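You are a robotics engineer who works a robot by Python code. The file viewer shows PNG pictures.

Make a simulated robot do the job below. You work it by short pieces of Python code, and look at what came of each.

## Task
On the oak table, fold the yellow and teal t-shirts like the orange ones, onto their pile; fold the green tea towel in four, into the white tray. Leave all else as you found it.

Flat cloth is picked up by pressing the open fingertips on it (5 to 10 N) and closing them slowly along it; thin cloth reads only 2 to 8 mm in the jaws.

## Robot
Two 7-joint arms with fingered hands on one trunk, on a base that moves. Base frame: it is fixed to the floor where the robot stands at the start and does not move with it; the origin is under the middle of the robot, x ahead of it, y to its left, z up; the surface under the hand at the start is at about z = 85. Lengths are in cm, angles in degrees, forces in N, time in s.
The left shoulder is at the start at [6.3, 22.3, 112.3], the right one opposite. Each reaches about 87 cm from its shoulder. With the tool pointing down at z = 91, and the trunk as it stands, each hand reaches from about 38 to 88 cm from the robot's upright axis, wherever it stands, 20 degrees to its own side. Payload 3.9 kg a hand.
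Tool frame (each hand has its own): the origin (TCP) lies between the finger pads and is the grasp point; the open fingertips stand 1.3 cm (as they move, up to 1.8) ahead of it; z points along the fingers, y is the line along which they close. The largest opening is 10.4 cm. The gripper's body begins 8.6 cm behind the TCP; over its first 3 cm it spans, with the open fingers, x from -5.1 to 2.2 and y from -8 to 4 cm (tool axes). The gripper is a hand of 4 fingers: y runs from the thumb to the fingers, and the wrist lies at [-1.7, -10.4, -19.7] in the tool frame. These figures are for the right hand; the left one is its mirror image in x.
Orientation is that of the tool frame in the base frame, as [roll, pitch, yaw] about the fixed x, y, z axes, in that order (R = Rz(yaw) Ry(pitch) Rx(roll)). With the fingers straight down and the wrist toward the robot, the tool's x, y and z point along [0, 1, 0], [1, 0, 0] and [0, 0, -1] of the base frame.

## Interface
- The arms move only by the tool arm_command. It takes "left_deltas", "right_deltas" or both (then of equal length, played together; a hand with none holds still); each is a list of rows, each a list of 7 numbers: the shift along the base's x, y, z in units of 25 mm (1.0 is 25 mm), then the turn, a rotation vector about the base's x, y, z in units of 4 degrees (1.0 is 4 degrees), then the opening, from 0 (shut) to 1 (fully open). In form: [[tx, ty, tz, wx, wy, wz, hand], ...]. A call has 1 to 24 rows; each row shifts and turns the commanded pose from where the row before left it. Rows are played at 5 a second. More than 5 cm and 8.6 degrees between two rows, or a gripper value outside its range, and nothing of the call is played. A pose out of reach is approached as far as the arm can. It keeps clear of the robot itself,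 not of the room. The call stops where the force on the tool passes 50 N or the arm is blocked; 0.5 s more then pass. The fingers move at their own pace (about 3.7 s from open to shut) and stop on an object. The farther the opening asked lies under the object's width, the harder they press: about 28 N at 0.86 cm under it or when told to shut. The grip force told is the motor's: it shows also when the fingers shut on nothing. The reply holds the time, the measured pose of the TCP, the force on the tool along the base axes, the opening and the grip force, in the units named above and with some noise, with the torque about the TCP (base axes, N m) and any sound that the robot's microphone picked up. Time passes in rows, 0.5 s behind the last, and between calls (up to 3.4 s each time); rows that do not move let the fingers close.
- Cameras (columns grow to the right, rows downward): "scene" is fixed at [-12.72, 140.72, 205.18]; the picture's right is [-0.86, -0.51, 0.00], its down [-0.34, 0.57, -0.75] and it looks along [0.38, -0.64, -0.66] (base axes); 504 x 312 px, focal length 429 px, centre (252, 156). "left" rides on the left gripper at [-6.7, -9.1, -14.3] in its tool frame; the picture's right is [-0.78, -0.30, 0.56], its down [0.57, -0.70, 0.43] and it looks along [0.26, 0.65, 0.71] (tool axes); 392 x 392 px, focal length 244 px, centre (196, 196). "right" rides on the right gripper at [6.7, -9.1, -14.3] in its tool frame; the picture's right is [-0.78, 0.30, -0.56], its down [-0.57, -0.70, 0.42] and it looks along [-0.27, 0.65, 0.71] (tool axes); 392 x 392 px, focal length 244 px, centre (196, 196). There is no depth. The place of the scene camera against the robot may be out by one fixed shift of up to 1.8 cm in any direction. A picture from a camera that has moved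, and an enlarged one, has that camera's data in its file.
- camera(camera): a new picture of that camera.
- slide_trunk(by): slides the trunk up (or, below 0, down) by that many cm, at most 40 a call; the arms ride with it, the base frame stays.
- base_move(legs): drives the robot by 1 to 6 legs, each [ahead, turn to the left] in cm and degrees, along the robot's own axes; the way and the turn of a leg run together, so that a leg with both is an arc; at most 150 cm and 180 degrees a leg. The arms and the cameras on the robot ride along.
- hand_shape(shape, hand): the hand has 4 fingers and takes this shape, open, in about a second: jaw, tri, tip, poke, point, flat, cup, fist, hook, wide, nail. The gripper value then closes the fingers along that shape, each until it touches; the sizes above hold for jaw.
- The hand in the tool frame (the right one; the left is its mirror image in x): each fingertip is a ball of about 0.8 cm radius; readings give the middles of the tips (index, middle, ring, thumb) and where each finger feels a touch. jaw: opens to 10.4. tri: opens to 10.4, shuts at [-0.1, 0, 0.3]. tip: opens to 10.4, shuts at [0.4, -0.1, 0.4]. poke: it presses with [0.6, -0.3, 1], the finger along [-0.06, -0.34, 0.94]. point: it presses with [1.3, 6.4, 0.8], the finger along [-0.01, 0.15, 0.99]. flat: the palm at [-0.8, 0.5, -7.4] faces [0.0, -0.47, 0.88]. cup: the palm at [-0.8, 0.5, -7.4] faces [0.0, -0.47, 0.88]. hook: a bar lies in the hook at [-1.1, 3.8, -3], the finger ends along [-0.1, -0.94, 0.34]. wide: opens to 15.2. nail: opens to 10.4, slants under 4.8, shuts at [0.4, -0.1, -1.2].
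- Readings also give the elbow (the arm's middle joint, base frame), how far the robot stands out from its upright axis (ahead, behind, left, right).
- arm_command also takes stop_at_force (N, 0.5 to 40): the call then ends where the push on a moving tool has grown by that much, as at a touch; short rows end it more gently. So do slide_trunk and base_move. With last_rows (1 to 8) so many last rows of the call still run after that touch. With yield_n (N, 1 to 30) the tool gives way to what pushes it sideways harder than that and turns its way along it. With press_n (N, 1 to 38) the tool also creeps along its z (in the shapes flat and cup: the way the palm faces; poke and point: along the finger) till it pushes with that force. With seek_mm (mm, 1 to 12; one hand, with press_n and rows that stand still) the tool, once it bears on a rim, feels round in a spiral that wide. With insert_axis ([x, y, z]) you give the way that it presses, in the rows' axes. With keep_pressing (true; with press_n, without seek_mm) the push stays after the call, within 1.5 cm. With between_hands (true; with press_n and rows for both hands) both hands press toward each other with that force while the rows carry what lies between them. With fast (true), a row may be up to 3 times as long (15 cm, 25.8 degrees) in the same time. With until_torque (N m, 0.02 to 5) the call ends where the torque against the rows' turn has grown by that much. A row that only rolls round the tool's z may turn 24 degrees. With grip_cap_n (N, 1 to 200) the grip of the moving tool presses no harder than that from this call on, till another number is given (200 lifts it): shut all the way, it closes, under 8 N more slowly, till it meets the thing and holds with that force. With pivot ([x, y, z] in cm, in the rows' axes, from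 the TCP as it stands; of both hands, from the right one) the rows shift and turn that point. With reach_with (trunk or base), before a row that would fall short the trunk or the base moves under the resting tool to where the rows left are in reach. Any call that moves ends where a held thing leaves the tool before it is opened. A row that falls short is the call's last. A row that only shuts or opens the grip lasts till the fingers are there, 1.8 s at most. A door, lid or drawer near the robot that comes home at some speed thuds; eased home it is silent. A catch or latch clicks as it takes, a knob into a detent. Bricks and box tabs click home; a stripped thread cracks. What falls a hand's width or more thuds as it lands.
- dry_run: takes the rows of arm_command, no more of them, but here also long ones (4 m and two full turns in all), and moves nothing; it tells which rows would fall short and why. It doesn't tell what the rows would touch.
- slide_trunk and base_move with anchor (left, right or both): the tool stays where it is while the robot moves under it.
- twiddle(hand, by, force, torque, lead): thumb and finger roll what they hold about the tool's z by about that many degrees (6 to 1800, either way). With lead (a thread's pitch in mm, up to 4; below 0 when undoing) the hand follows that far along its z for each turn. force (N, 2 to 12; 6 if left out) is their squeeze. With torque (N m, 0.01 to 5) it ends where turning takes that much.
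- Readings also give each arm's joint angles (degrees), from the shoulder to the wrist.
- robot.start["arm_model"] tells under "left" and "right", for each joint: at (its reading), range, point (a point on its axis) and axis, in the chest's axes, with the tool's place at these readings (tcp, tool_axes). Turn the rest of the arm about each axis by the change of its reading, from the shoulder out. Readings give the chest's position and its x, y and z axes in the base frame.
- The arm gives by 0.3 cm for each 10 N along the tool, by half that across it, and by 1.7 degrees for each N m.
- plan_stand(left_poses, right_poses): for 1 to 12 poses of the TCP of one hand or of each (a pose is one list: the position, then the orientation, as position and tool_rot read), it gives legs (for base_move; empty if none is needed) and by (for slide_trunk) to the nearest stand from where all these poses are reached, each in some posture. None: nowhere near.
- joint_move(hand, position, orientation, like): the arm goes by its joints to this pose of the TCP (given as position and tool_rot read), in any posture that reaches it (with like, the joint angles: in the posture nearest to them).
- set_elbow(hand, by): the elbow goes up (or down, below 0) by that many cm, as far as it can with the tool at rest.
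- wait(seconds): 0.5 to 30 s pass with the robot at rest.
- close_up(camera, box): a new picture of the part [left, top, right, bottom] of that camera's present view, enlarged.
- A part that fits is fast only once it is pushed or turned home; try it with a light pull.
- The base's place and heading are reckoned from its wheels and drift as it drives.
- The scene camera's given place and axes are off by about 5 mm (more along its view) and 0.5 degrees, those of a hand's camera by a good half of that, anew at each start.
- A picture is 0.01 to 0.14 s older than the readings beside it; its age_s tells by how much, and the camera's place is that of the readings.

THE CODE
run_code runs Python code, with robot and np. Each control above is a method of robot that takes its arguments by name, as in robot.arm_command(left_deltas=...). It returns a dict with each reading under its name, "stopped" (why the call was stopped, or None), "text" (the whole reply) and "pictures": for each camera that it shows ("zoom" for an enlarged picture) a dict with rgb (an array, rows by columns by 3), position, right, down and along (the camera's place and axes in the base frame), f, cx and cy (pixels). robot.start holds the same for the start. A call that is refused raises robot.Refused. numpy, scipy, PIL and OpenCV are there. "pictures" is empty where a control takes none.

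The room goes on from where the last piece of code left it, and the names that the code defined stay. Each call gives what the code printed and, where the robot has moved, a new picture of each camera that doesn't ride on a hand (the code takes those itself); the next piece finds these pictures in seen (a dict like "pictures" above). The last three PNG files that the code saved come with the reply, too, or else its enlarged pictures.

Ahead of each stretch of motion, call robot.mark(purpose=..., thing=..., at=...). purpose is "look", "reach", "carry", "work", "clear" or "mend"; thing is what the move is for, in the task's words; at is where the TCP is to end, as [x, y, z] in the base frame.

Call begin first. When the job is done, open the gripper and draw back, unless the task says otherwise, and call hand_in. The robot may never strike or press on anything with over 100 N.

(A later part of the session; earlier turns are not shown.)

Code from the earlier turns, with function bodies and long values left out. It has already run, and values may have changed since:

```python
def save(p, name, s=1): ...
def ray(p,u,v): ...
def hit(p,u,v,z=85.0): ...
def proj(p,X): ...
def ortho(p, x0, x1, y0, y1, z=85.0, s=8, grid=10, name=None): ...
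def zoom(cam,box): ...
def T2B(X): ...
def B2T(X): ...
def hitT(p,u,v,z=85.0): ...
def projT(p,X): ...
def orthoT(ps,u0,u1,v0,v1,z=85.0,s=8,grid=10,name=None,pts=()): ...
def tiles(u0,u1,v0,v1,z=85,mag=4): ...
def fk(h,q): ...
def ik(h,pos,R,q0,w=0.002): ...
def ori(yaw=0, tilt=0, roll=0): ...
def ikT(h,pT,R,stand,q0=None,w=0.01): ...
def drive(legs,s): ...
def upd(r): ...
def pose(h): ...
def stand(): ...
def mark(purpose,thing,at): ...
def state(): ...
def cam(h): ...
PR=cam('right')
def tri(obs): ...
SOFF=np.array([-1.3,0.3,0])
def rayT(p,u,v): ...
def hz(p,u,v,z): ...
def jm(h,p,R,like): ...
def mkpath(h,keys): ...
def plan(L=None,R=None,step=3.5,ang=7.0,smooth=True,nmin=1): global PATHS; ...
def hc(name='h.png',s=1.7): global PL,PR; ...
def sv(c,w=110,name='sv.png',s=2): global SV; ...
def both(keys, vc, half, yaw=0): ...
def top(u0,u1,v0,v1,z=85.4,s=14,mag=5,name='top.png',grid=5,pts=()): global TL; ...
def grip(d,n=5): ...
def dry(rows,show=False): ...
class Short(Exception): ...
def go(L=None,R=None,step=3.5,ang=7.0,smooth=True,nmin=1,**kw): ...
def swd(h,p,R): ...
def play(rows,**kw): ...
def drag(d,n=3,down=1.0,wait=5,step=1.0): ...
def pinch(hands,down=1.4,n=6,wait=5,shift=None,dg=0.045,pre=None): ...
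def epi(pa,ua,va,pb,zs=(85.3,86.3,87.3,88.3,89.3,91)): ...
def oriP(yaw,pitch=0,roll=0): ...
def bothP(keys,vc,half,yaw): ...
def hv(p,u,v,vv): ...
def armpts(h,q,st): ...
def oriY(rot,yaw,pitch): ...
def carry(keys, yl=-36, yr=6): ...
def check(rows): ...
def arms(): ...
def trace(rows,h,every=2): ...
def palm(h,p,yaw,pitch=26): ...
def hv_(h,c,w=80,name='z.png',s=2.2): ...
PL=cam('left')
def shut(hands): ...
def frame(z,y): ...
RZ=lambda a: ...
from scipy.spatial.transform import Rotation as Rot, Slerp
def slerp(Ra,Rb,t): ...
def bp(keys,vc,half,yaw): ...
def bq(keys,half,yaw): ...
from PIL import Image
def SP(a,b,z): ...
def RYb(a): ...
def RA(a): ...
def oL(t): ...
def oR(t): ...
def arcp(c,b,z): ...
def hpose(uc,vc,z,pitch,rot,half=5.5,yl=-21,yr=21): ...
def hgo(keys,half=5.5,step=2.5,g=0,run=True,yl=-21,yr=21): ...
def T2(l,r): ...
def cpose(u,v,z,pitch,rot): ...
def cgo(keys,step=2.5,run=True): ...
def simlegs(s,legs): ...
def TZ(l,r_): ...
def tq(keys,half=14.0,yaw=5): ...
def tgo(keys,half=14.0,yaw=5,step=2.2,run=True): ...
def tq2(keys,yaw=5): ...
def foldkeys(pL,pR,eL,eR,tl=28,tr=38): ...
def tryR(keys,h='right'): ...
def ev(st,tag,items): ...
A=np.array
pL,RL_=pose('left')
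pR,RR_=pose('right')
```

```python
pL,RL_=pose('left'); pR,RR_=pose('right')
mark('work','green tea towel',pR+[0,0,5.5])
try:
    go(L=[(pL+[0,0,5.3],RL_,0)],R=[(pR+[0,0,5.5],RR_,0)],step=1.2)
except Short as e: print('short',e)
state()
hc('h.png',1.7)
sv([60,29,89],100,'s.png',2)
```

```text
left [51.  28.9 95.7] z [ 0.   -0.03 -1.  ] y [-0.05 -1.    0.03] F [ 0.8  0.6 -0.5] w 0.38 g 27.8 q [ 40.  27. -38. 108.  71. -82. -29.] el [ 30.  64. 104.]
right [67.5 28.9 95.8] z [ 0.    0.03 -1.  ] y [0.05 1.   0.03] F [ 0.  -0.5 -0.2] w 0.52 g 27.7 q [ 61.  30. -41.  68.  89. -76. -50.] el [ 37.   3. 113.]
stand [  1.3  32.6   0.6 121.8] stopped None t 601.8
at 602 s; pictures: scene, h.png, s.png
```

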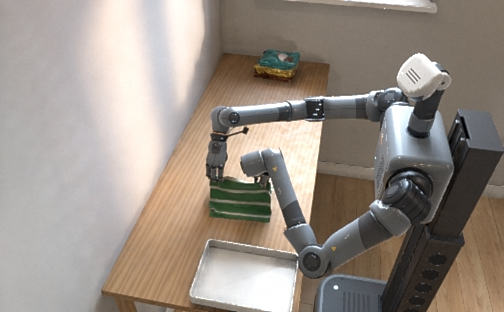

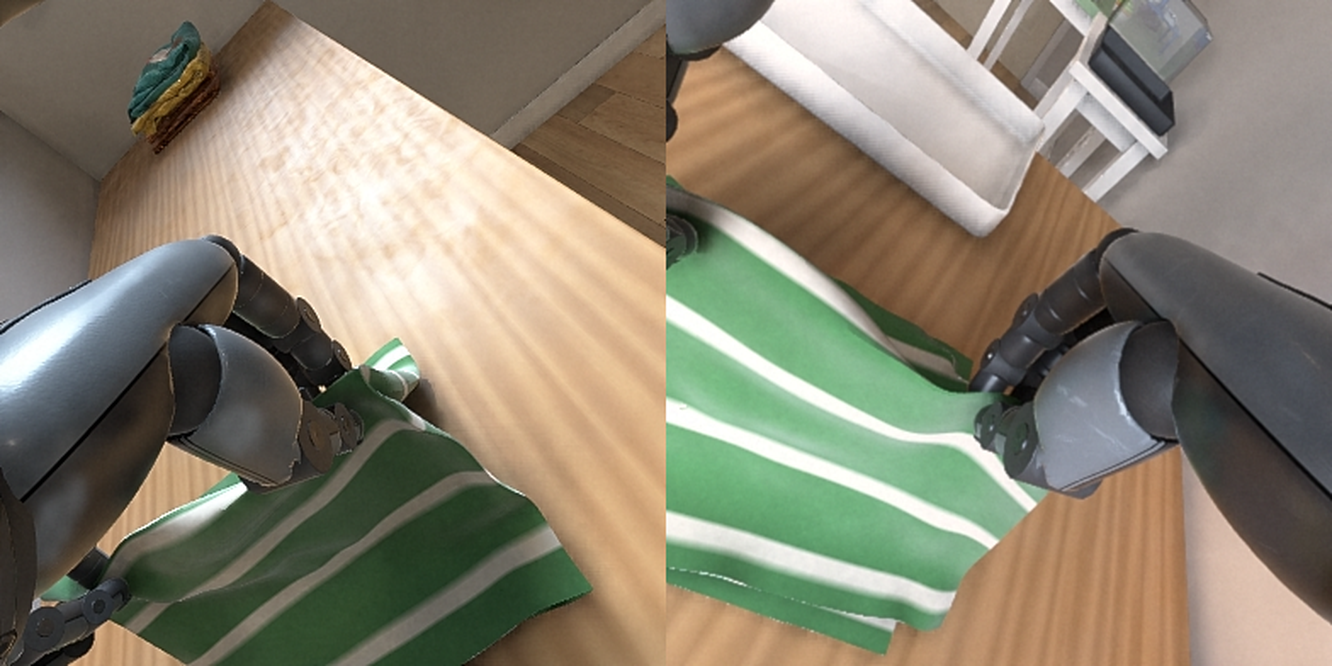

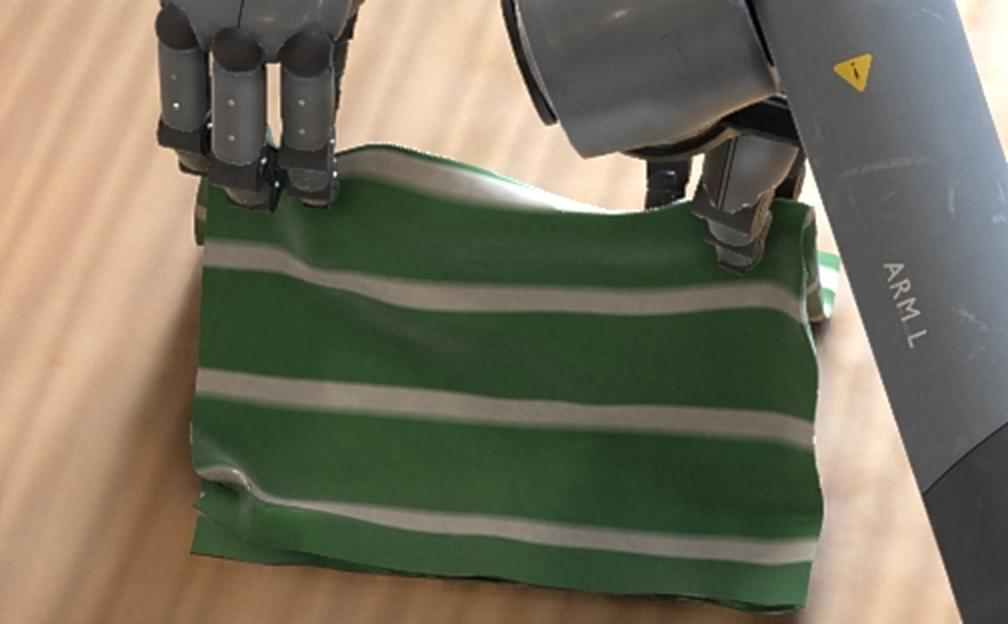

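```python
pL,RL_=pose('left'); pR,RR_=pose('right')
c0=(pL+pR)/2; dL=pL-c0; dR=pR-c0; dL[2]=dR[2]=0
def pair(c,rot=0,lean=0,g=0):
    Rz_=RZ(rot); Rl=Rot.from_euler('x',-lean,degrees=True).as_matrix()   # lean>0: hand bodies lean to the left
    c=A(c,float)
    return (c+Rz_@dL,Rz_@Rl@RL_,g),(c+Rz_@dR,Rz_@Rl@RR_,g)
def pgo(keys,step=2.0,run=True,**kw):
    L,R=zip(*[pair(*k) for k in keys]); L=list(L);R=list(R)
    rows=plan(L,R,step=step,ang=4); check(rows); ok=dry(rows)
    if ok and run: play(rows,**kw); state()
    return ok
mark('carry','green tea towel',[58.8,54,105.5])
try:
    pgo([((c0[0]-0.3,c0[1],101.5),0),((57.3,27.3,104.5),-14),((54.4,25.2,105.7),-32)],step=1.8)
except Short as e: print('short',e)
hc('h.png',1.7)
sv([55,25,97],110,'s.png',2)
```

```text
left {'elv': 61.0, 'elz': 104.0, 'w5v': 37.0, 'w5z': 117.0, 'wv': 38.0, 'wz': 115.0} [  54.   24.  -30.  104.   95. -103.  -47.] 0.0
right {'elv': -9.0, 'elz': 113.0, 'w5v': 14.0, 'w5z': 118.0, 'wv': 11.0, 'wz': 115.0} [ 47.  54. -31. 108.  77. -73.  -3.] 0.0
left [ 47.4  29.6 105.7] z [-0.02 -0.02 -1.  ] y [-0.57 -0.82  0.03] F [ 1.  -0.1 -0.2] w 0.38 g 27.9 q [  55.   27.  -33.  104.   98. -100.  -47.] el [ 35.  63. 110.]
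right [ 61.3  20.8 105.7] z [ 0.02  0.03 -1.  ] y [0.57 0.82 0.03] F [-0.1 -0.1 -0.4] w 0.52 g 28.3 q [ 48.  55. -32. 109.  78. -72.  -3.] el [ 30.  -9. 114.]
stand [  1.3  32.6   0.6 121.9] stopped None t 604.9
at 606 s; pictures: scene, h.png, s.png
```

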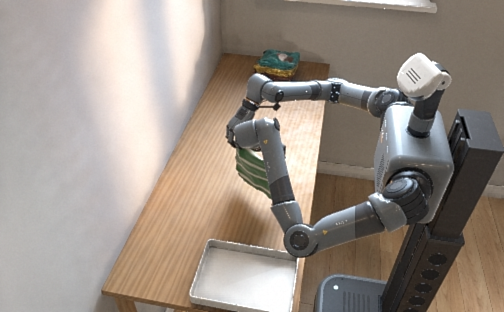

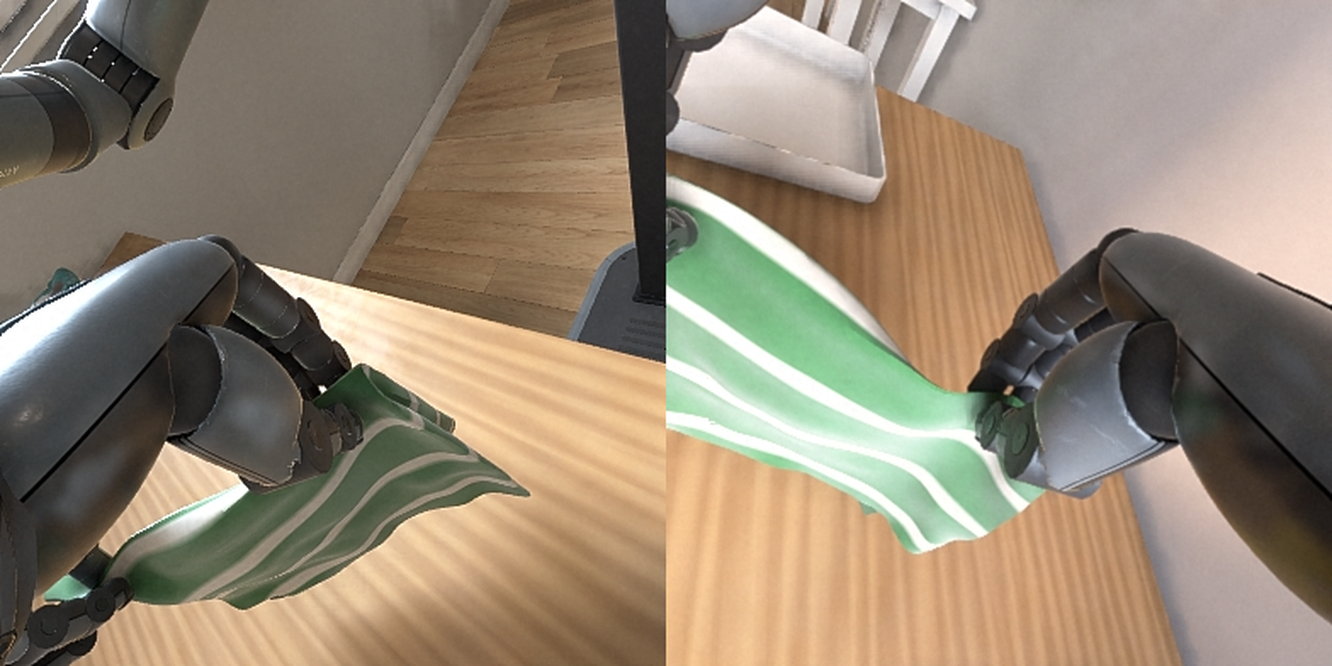

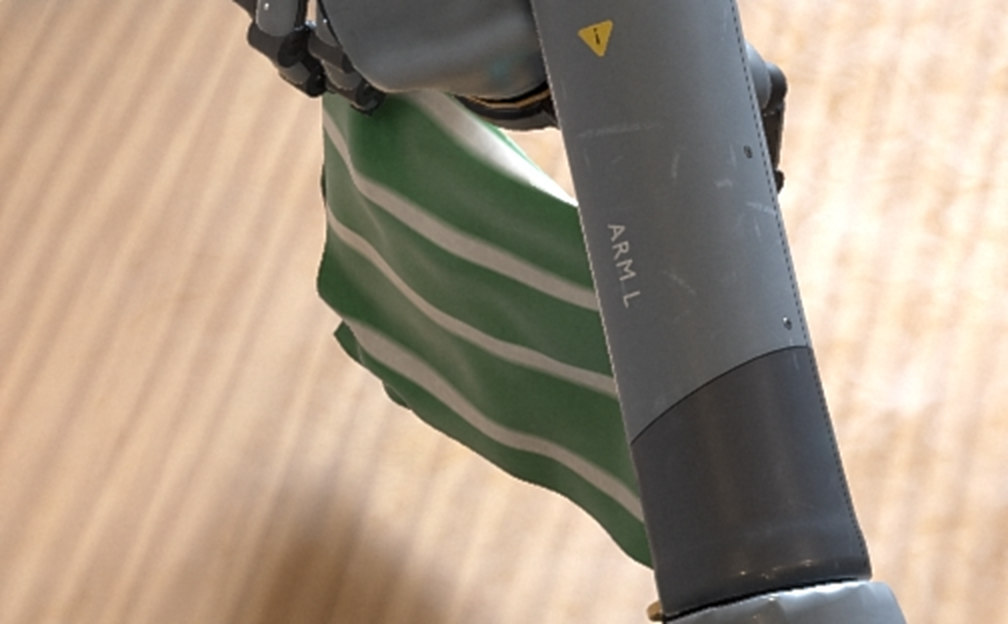

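```python
mark('carry','green tea towel',[58.8,54,105.7])
r=upd(robot.base_move(legs=[[0,32]])); print([l for l in r['text'].split('\n') if not l.startswith(('left_','right_'))])
state()
hc('h.png',1.7)
sv([51,57,92],130,'s.png',2)
```

```text
['time: 608.4', 'trunk travel left (down, up): [-67.2, 26.8]', 'robot x, y, heading: [-9.87, 31.28, 52.8]', 'stands out: [66.0, 24.0, 37.0, 50.0]', 'chest position: [-9.64, 31.31, 121.87]', 'chest axes: [[0.6093, 0.7929, -0.0003], [-0.7929, 0.6093, -0.0005], [-0.0002, 0.0005, 1.0]]', 'stops so far: 1']
left [ 41.9  54.8 105.7] z [-0.   -0.03 -1.  ] y [-0.04 -1.    0.03] F [ 0.5  0.1 -0.4] w 0.38 g 27.7 q [  55.   28.  -33.  104.   98. -100.  -47.] el [ 14.  76. 110.]
right [ 58.3  54.8 105.7] z [ 0.    0.03 -1.  ] y [0.03 1.   0.03] F [-0.2 -0.2 -0.1] w 0.52 g 28.0 q [ 48.  55. -32. 109.  78. -72.  -3.] el [ 48.  12. 114.]
stand [  1.3  32.8  33.1 121.9] stopped None t 608.4
at 609 s; pictures: scene, h.png, s.png
```

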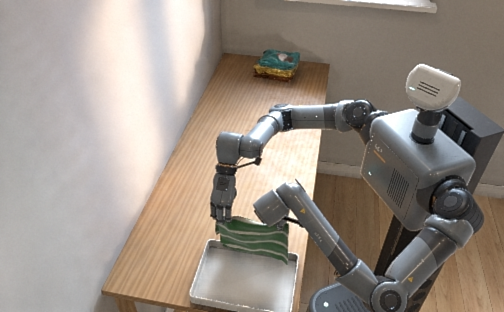

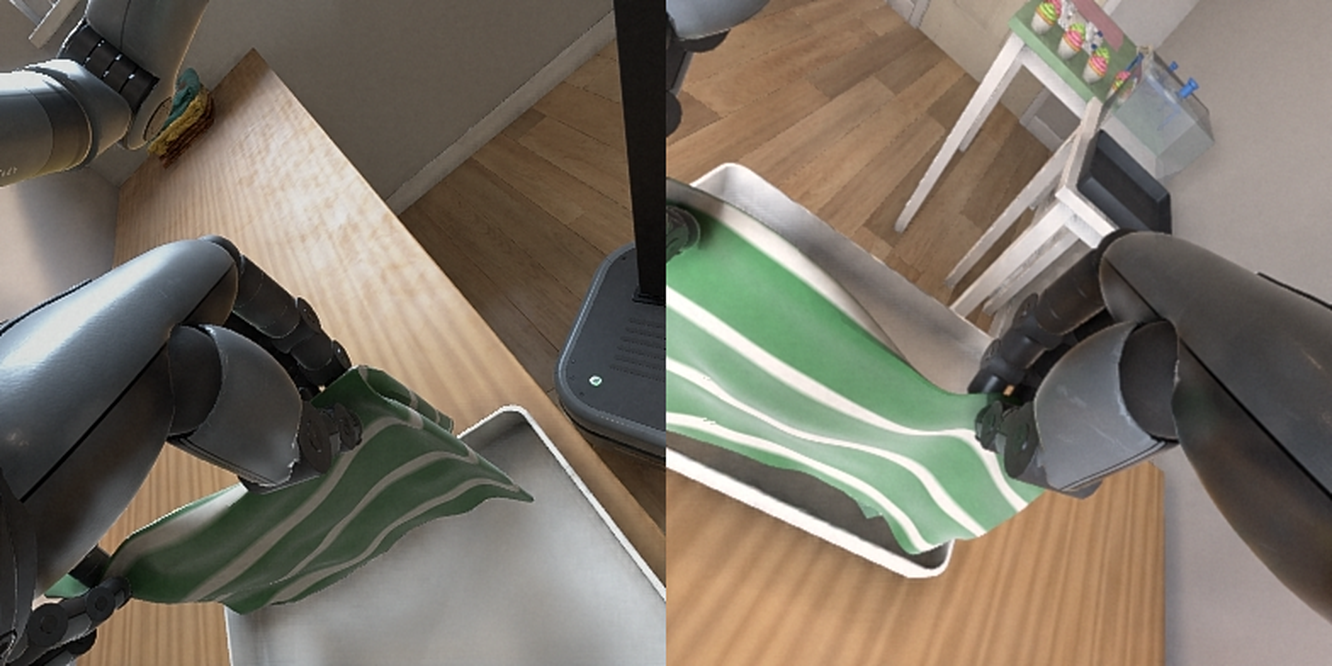

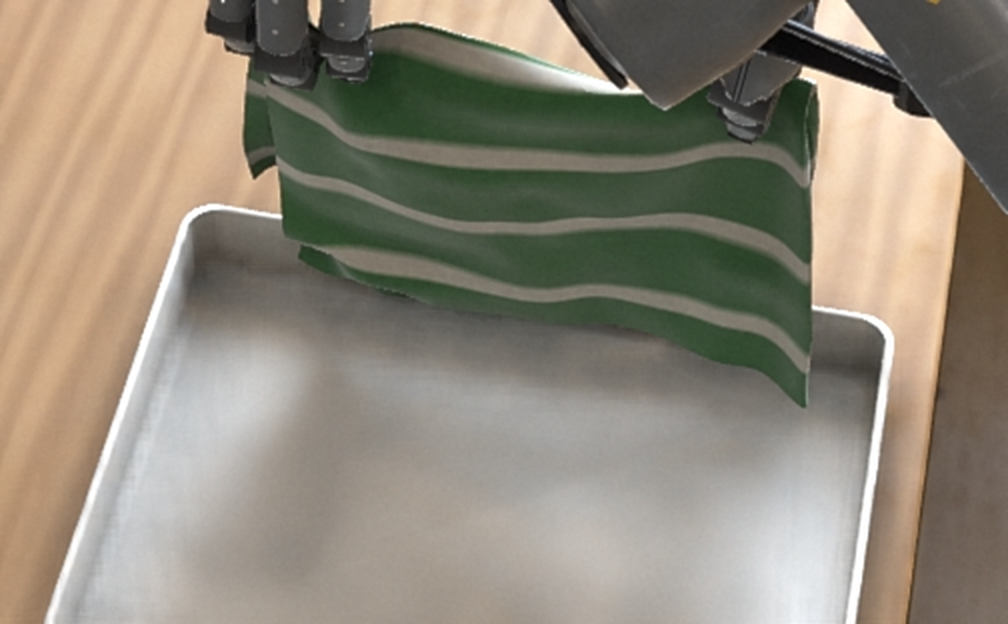

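```python
print(SOFF, SV['rgb'].shape)
def tr(*obs):
    Am=np.zeros((3,3));b=np.zeros(3);ls=[]
    for p,x,y,off in obs:
        o=B2T(A(p['position'],float))+off
        d=B2T(A(p['along'])+A(p['right'])*(x-p['cx'])/p['f']+A(p['down'])*(y-p['cy'])/p['f']); d/=np.linalg.norm(d)
        M=np.eye(3)-np.outer(d,d); Am+=M;b+=M@o; ls.append((o,M))
    X=np.linalg.solve(Am,b); return X.round(1),[round(float(np.linalg.norm(M@(X-o))),2) for o,M in ls]
S=lambda x,y:(SV,x/2,y/2,SOFF); Lc=lambda x,y:(PL,x/1.7,y/1.7,0); Rc=lambda x,y:(PR,(x-666)/1.7,y/1.7,0)
print('near left-half corner',tr(S(805,406),Lc(533,501)))
print('far left-half corner',tr(S(299,260),Lc(237,613)))
print('far right-half corner',tr(S(254,177),Rc(910,553)))
print('rim near right',tr(S(882,322),Lc(514,408)))
print('rim far right',tr(S(197,209),Rc(935,572)))
o=[orthoT([p],30,72,44,80,89.1,14,5) for p in (PL,PR,dict(SV,position=SV['position']+T2B(SOFF)))]
Image.fromarray(np.hstack(o)).save('o.png')
```

```text
[-1.3  0.3  0. ] (312, 504, 3)
near left-half corner (array([38.4, 57.8, 90.1]), [0.1, 0.1])
far left-half corner (array([60. , 55.9, 93.1]), [0.85, 0.85])
far right-half corner (array([62.7, 51.8, 91.2]), [0.26, 0.26])
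rim near right (array([35.9, 51. , 87.2]), [0.13, 0.13])
rim far right (array([65.7, 51.9, 88.7]), [0.07, 0.07])
at 609 s; pictures: o.png
```

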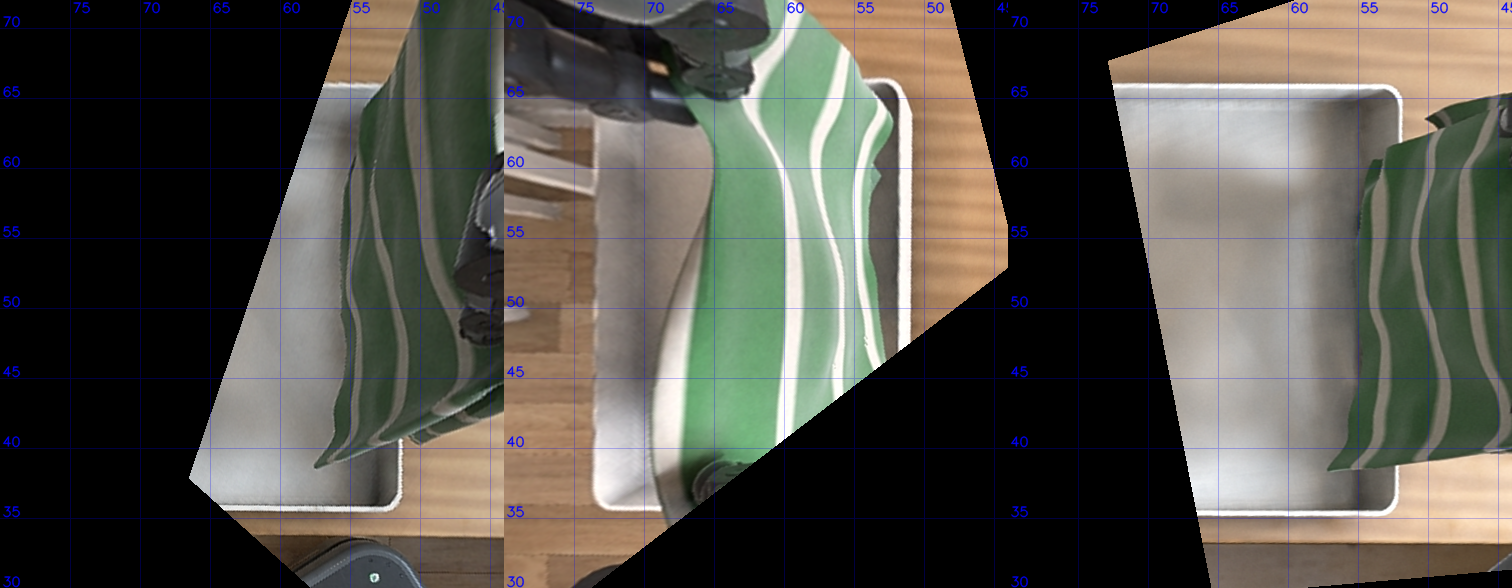

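```python
keys=[((50.3,51,105.4),0),((50.4,47.4,103.4),0),((50.5,47.8,100.8),0),((50.6,52,100.3),0),((50.6,56.2,98.8),0,3),((50.6,60.2,95.8),0,7),((50.6,63.8,92.6),0,11)]
print(pgo(keys+[((50.6,67.3,89.3),0,15)],run=False))
mark('carry','green tea towel',[58.8,67.3,89.3])
try:
    pgo(keys,step=1.5)
except Short as e: print('short',e)
hc('h.png',1.7)
sv([51,60,88],130,'s.png',2)
```

```text
left {'elv': 73.0, 'elz': 106.0, 'w5v': 55.0, 'w5z': 110.0, 'wv': 58.0, 'wz': 105.0} [ 46.  28. -31.  73. 101. -99. -86.] 0.0
right {'elv': 6.0, 'elz': 111.0, 'w5v': 37.0, 'w5z': 111.0, 'wv': 36.0, 'wz': 111.0} [ 62.  24. -54.  66.  65. -68.  -8.] 0.0
True
left {'elv': 73.0, 'elz': 106.0, 'w5v': 55.0, 'w5z': 114.0, 'wv': 58.0, 'wz': 110.0} [ 45.  29. -32.  85.  99. -97. -75.] 0.0
right {'elv': 6.0, 'elz': 111.0, 'w5v': 37.0, 'w5z': 114.0, 'wv': 36.0, 'wz': 114.0} [ 56.  34. -50.  82.  66. -69.  -6.] 0.0
left [42.4 63.8 92.6] z [ 0.   -0.22 -0.98] y [-0.05 -0.98  0.21] F [1.3 0.1 0.2] w 0.38 g 28.0 q [ 44.  30. -32.  86.  99. -97. -75.] el [  9.  76. 106.]
right [58.8 63.7 92.7] z [ 0.   -0.16 -0.99] y [ 0.04  0.99 -0.16] F [-0.4 -0.3  0. ] w 0.52 g 28.6 q [ 56.  33. -50.  82.  65. -70.  -5.] el [ 47.  24. 111.]
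stand [  1.3  32.8  33.1 121.9] stopped None t 614.8
at 615 s; pictures: scene, h.png, s.png
```

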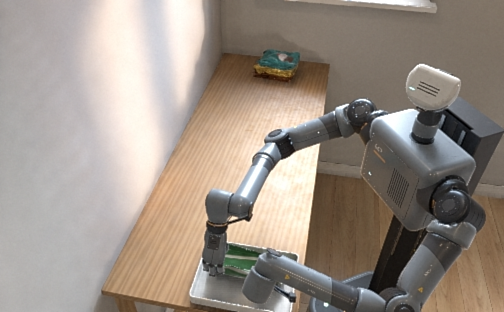

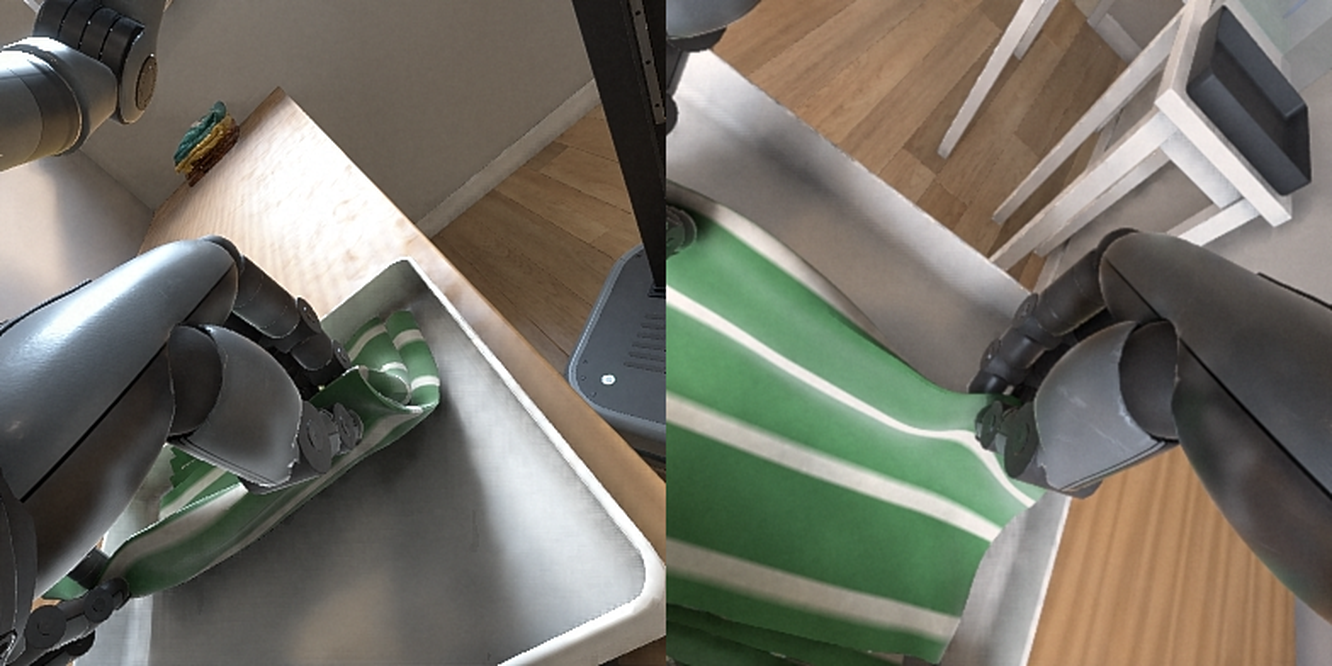

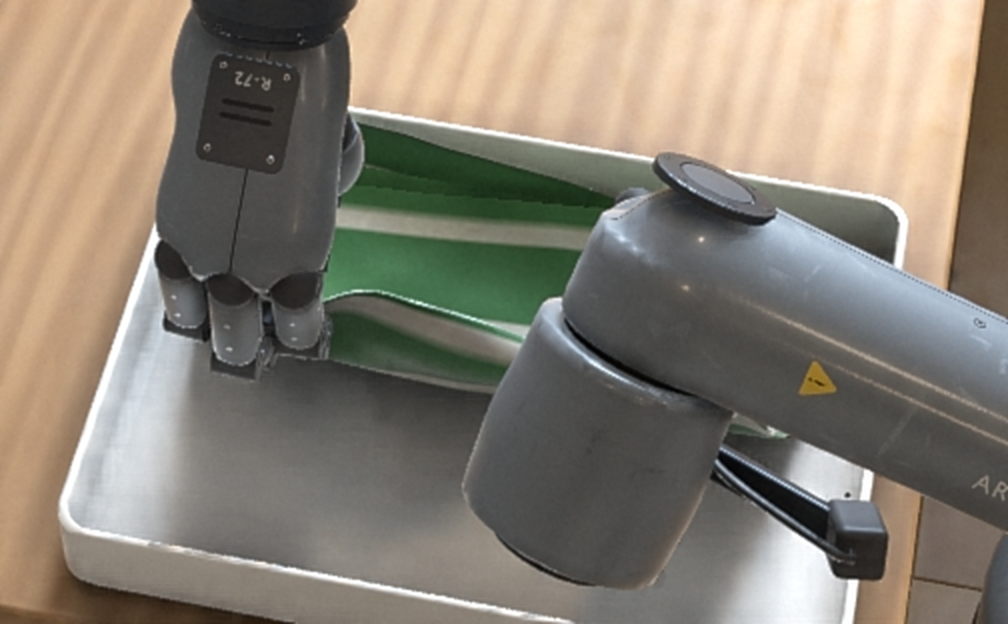

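```python
o=[orthoT([p],30,72,44,80,85.8,14,5) for p in (PL,PR,dict(SV,position=SV['position']+T2B(SOFF)))]
Image.fromarray(np.hstack(o)).save('o.png')
z=hv_('left',[42,55,86],110,'z.png',2)
print('thumb IP',tr(Lc(318,440),(PL,318/1.7,440/1.7,0)) if 0 else '')
# left thumb joint in the tool frame: own camera ray against the plane x=-1 (its outer side)
p,R=pose('left'); o_,d_=rayT(PL,318/1.7,440/1.7); ot=R.T@(o_-p); dt=R.T@d_
for x in (-1.5,-1,0): print((ot+dt*(x-ot[0])/dt[0]).round(1))
o_,d_=rayT(PL,300/1.7,487/1.7); ot=R.T@(o_-p); dt=R.T@d_
for x in (-1.5,-1,0): print((ot+dt*(x-ot[0])/dt[0]).round(1))
o_,d_=rayT(PL,255/1.7,492/1.7); ot=R.T@(o_-p); dt=R.T@d_
for x in (-1.5,-1,0): print((ot+dt*(x-ot[0])/dt[0]).round(1))
```

```text
left [219. 213.]
thumb IP 
[-1.5 -3.5 -4.9]
[-1.  -2.9 -4. ]
[-0.  -1.8 -2.2]
[-1.5 -5.1 -6.4]
[-1.  -4.7 -5.6]
[ 0.  -4.  -4.1]
[-1.5 -5.5 -8. ]
[-1.  -5.2 -7.4]
[ 0.  -4.5 -6.2]
at 615 s; pictures: o.png, z.png
```

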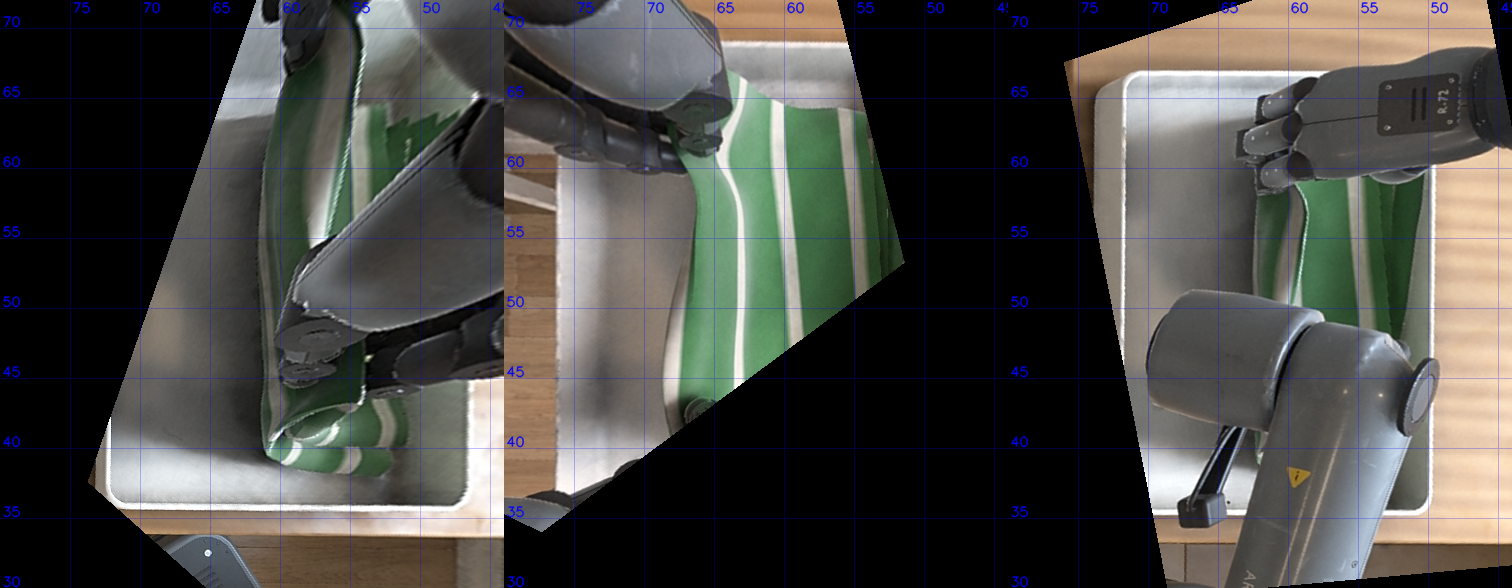

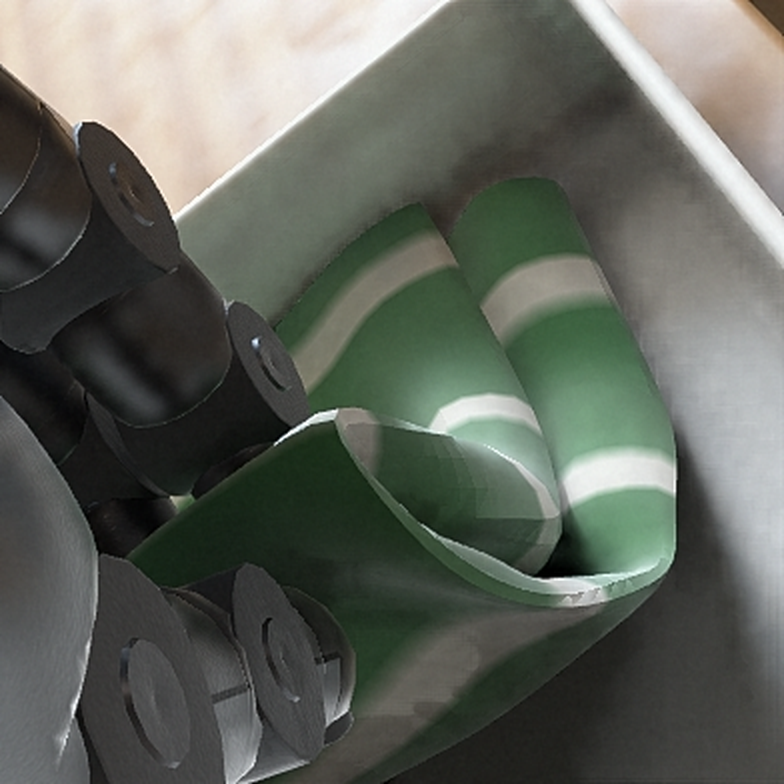

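```python
l1,r1=pair((50.8,66.0,90.6),1.5,13); l2,r2=pair((50.9,67.8,89.0),3.2,15)
print(l2[0].round(1),r2[0].round(1))
mark('carry','green tea towel',r2[0])
try:
    go([l1,l2],[r1,r2],step=1.2)
except Short as e: print('short',e)
state()
hc('h.png',1.7)
sv([51,62,88],130,'s.png',2)
```

```text
[42.7 67.4 89. ] [59.1 68.2 89. ]
left [42.6 67.4 89. ] z [ 0.02 -0.29 -0.96] y [ 0.01 -0.96  0.29] F [0.7 0.5 0. ] w 0.38 g 27.8 q [ 44.  29. -30.  75. 100. -97. -83.] el [  9.  76. 106.]
right [59.1 68.2 89. ] z [ 0.02 -0.23 -0.97] y [-0.    0.97 -0.23] F [-1.1 -0.6  0. ] w 0.52 g 28.1 q [ 64.  21. -54.  61.  66. -68. -14.] el [ 45.  31. 112.]
stand [  1.3  32.8  33.1 121.9] stopped None t 616.4
at 616 s; pictures: scene, h.png, s.png
```

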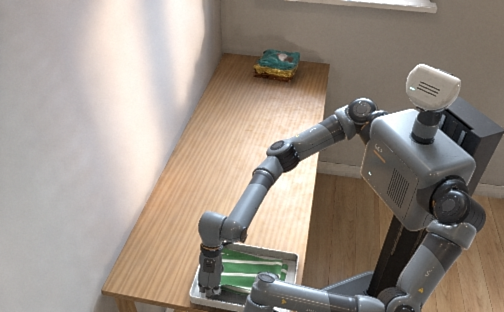

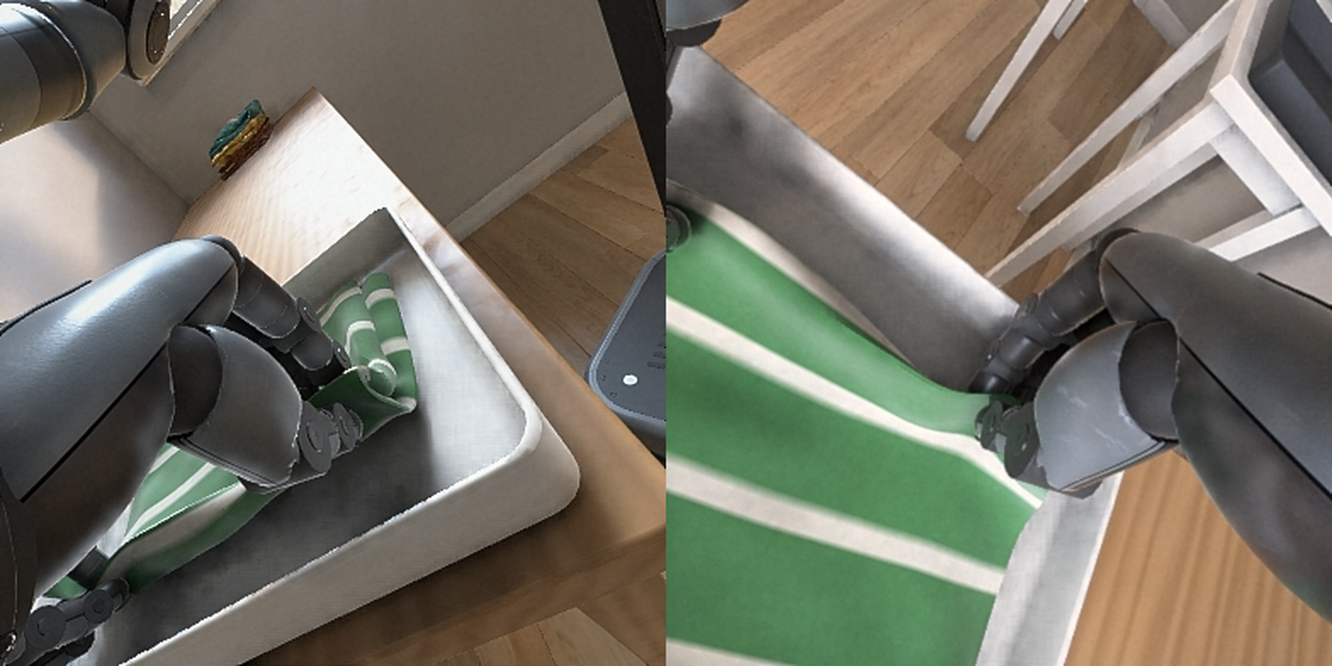

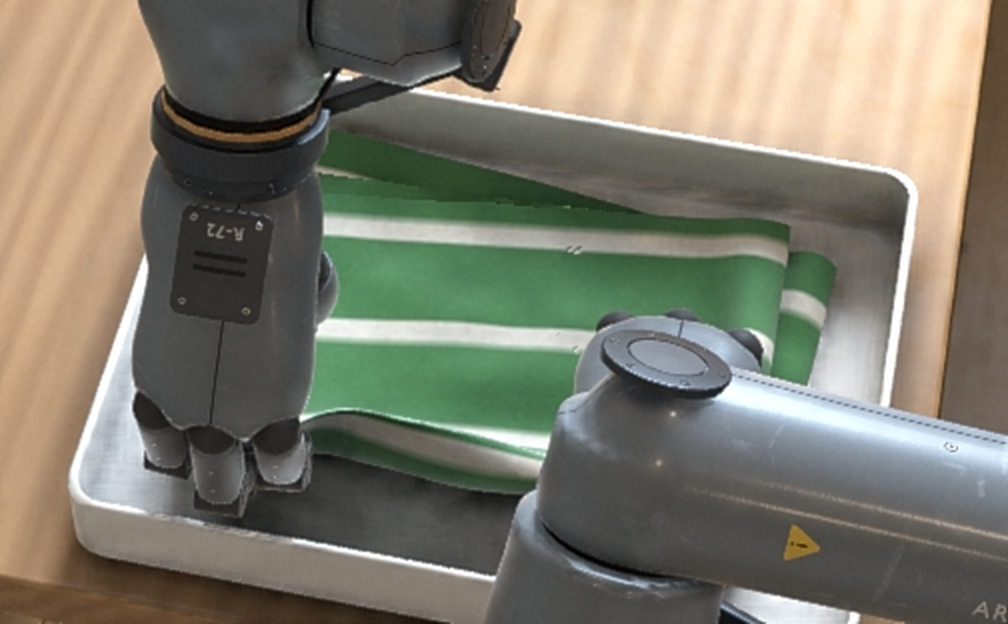

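```python
pL,RL2=pose('left'); pR,RR2=pose('right')
mark('clear','green tea towel',pR+[0,0.8,9])
try:
    go(L=[(pL+[0,0.3,-0.2],RL2,0.0),(pL+[0,0.4,-0.2],RL2,0.2)],R=[(pR+[0,0.5,-0.1],RR2,0.0),(pR+[0,0.5,0],RR2,0.2)],nmin=5)
    go(L=[(pL+[0,0.9,2.5],RL2,0.28),(pL+[0,1,9],RL2,0.3)],R=[(pR+[0,0.9,2.5],RR2,0.28),(pR+[0,0.8,9],RR2,0.3)],step=1.6)
except Short as e: print('short',e)
state()
hc('h.png',1.7)
sv([51,62,88],130,'s.png',2)
o=[orthoT([p],30,72,44,80,86,14,5) for p in (PL,PR,dict(SV,position=SV['position']+T2B(SOFF)))]
Image.fromarray(np.hstack(o)).save('o.png')
```

```text
left [42.6 68.4 98. ] z [ 0.02 -0.29 -0.96] y [ 0.01 -0.96  0.29] F [ 0.4  0.8 -0.2] w 3.07 g 0.0 q [  48.   33.  -25.   81.  105. -102.  -74.] el [ 10.  78. 108.]
right [59.2 69.  98. ] z [ 0.02 -0.23 -0.97] y [-0.    0.97 -0.23] F [ 0.5 -0.4  0. ] w 3.1 g 0.1 q [ 70.  24. -51.  65.  70. -76. -11.] el [ 46.  31. 116.]
stand [  1.3  32.8  33.1 121.9] stopped None t 621.0
at 621 s; pictures: scene, h.png, s.png, o.png
```

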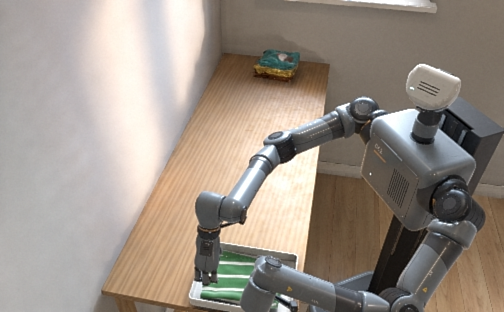

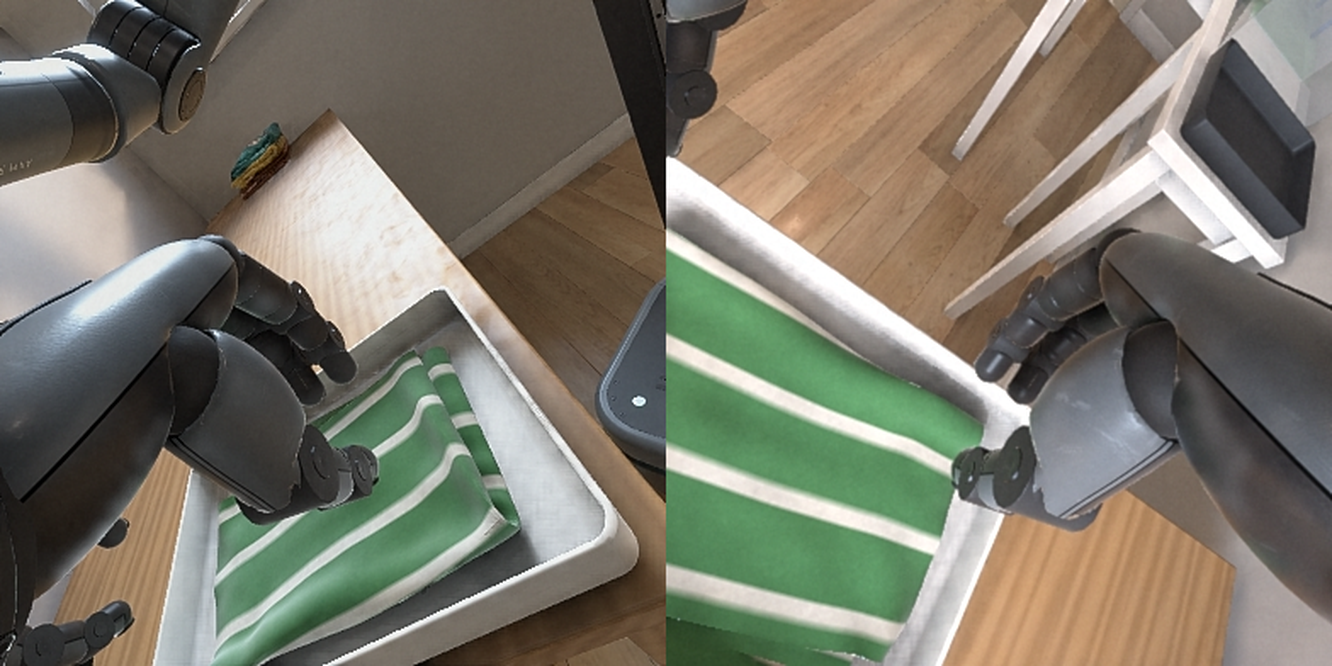

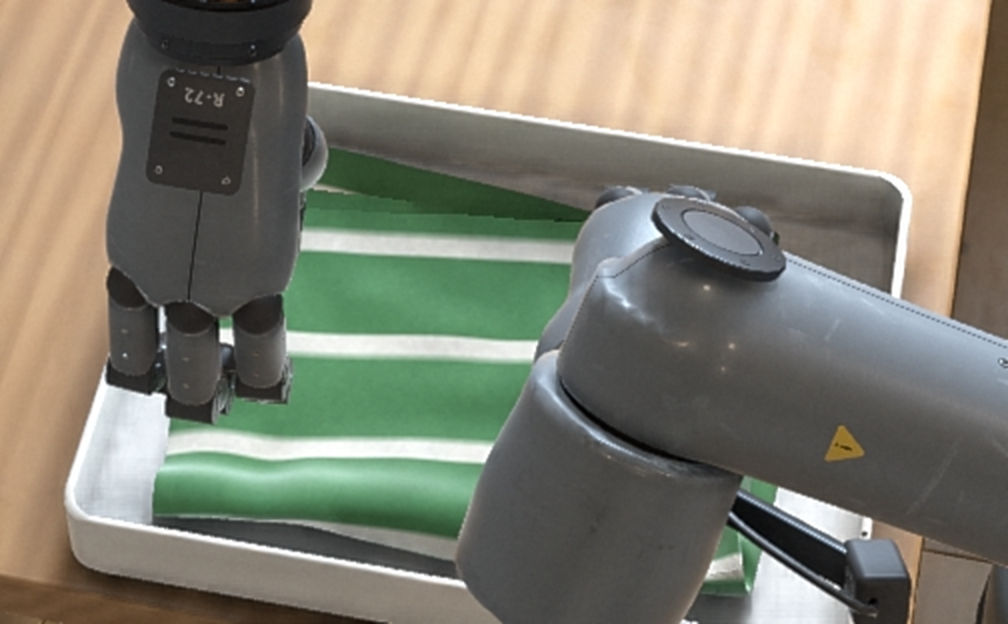

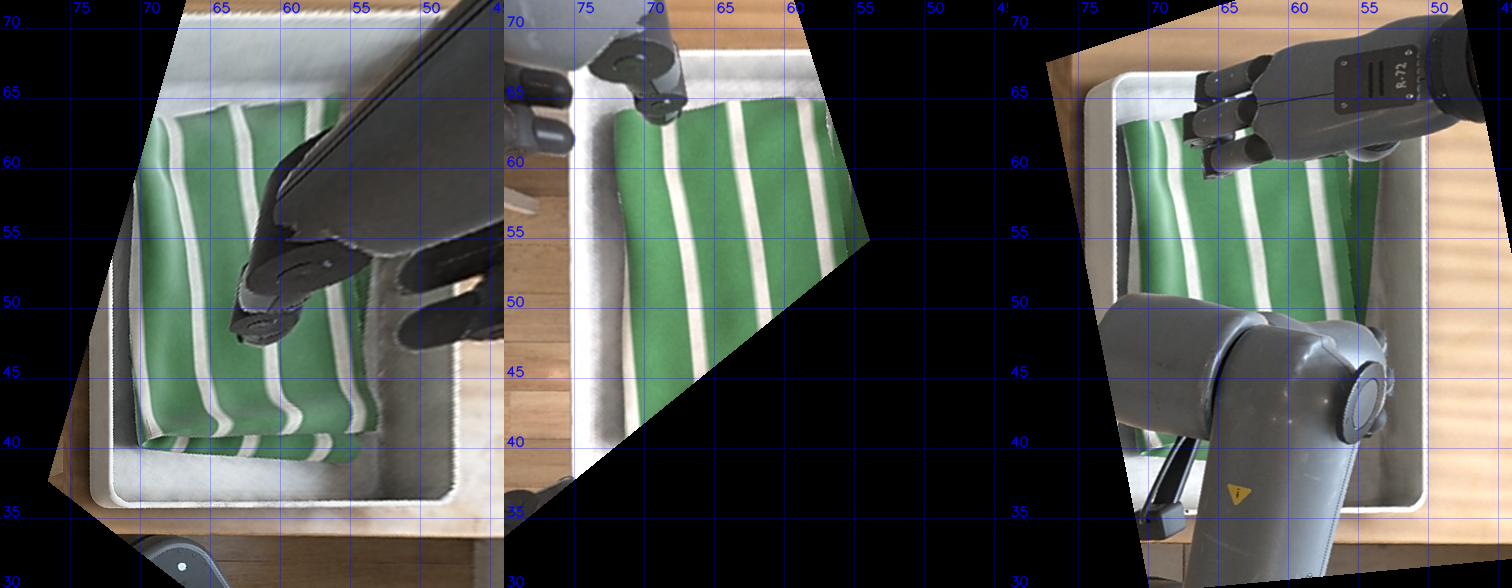

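```python
Lk=[(A([41,66,105.]),ori(-80,10),0.6),(A([35,67,112.]),ori(-45,15),1.0)]
Rk=[(A([59,63,105.]),ori(80,-5),0.6),(A([54,42,111.]),ori(50,12),1.0)]
rows=plan(Lk,Rk,step=3); check(rows); ok=dry(rows,True)
if ok:
    mark('clear','green tea towel',[54,42,111])
    try: play(rows)
    except Short as e: print('short',e)
    state()
    top(30,72,46,78,86,24,name='t.png')
    sv([51,62,87],130,'s.png',2)
    hc('h.png',1.7)
```

```text
left {'elv': 78.0, 'elz': 108.0, 'w5v': 74.0, 'w5z': 119.0, 'wv': 79.0, 'wz': 114.0} [ 29.  50.  -5. 129.  96. -82. -17.] 0.0
right {'elv': 3.0, 'elz': 98.0, 'w5v': 33.0, 'w5z': 120.0, 'wv': 30.0, 'wz': 120.0} [  20.   25.    1.  141.   32. -105.   15.] 0.9
11 rows: ['every row is in reach']
left [ 34.9  66.9 112. ] z [ 0.18 -0.18 -0.97] y [ 0.68 -0.69  0.26] F [ 0.1  0.9 -0.2] w 9.48 g 0.0 q [ 29.  53.  -5. 130.  98. -80. -18.] el [ -4.  81. 109.]
right [ 54.   42.  110.9] z [ 0.13  0.16 -0.98] y [0.62 0.76 0.2 ] F [ 0.5 -0.4 -0.2] w 9.48 g 0.0 q [  17.   33.   -1.  144.   37. -100.   22.] el [ 37.  11. 100.]
stand [  1.3  32.8  33.1 121.9] stopped None t 625.2
at 627 s; pictures: scene, t.png, s.png, h.png
```

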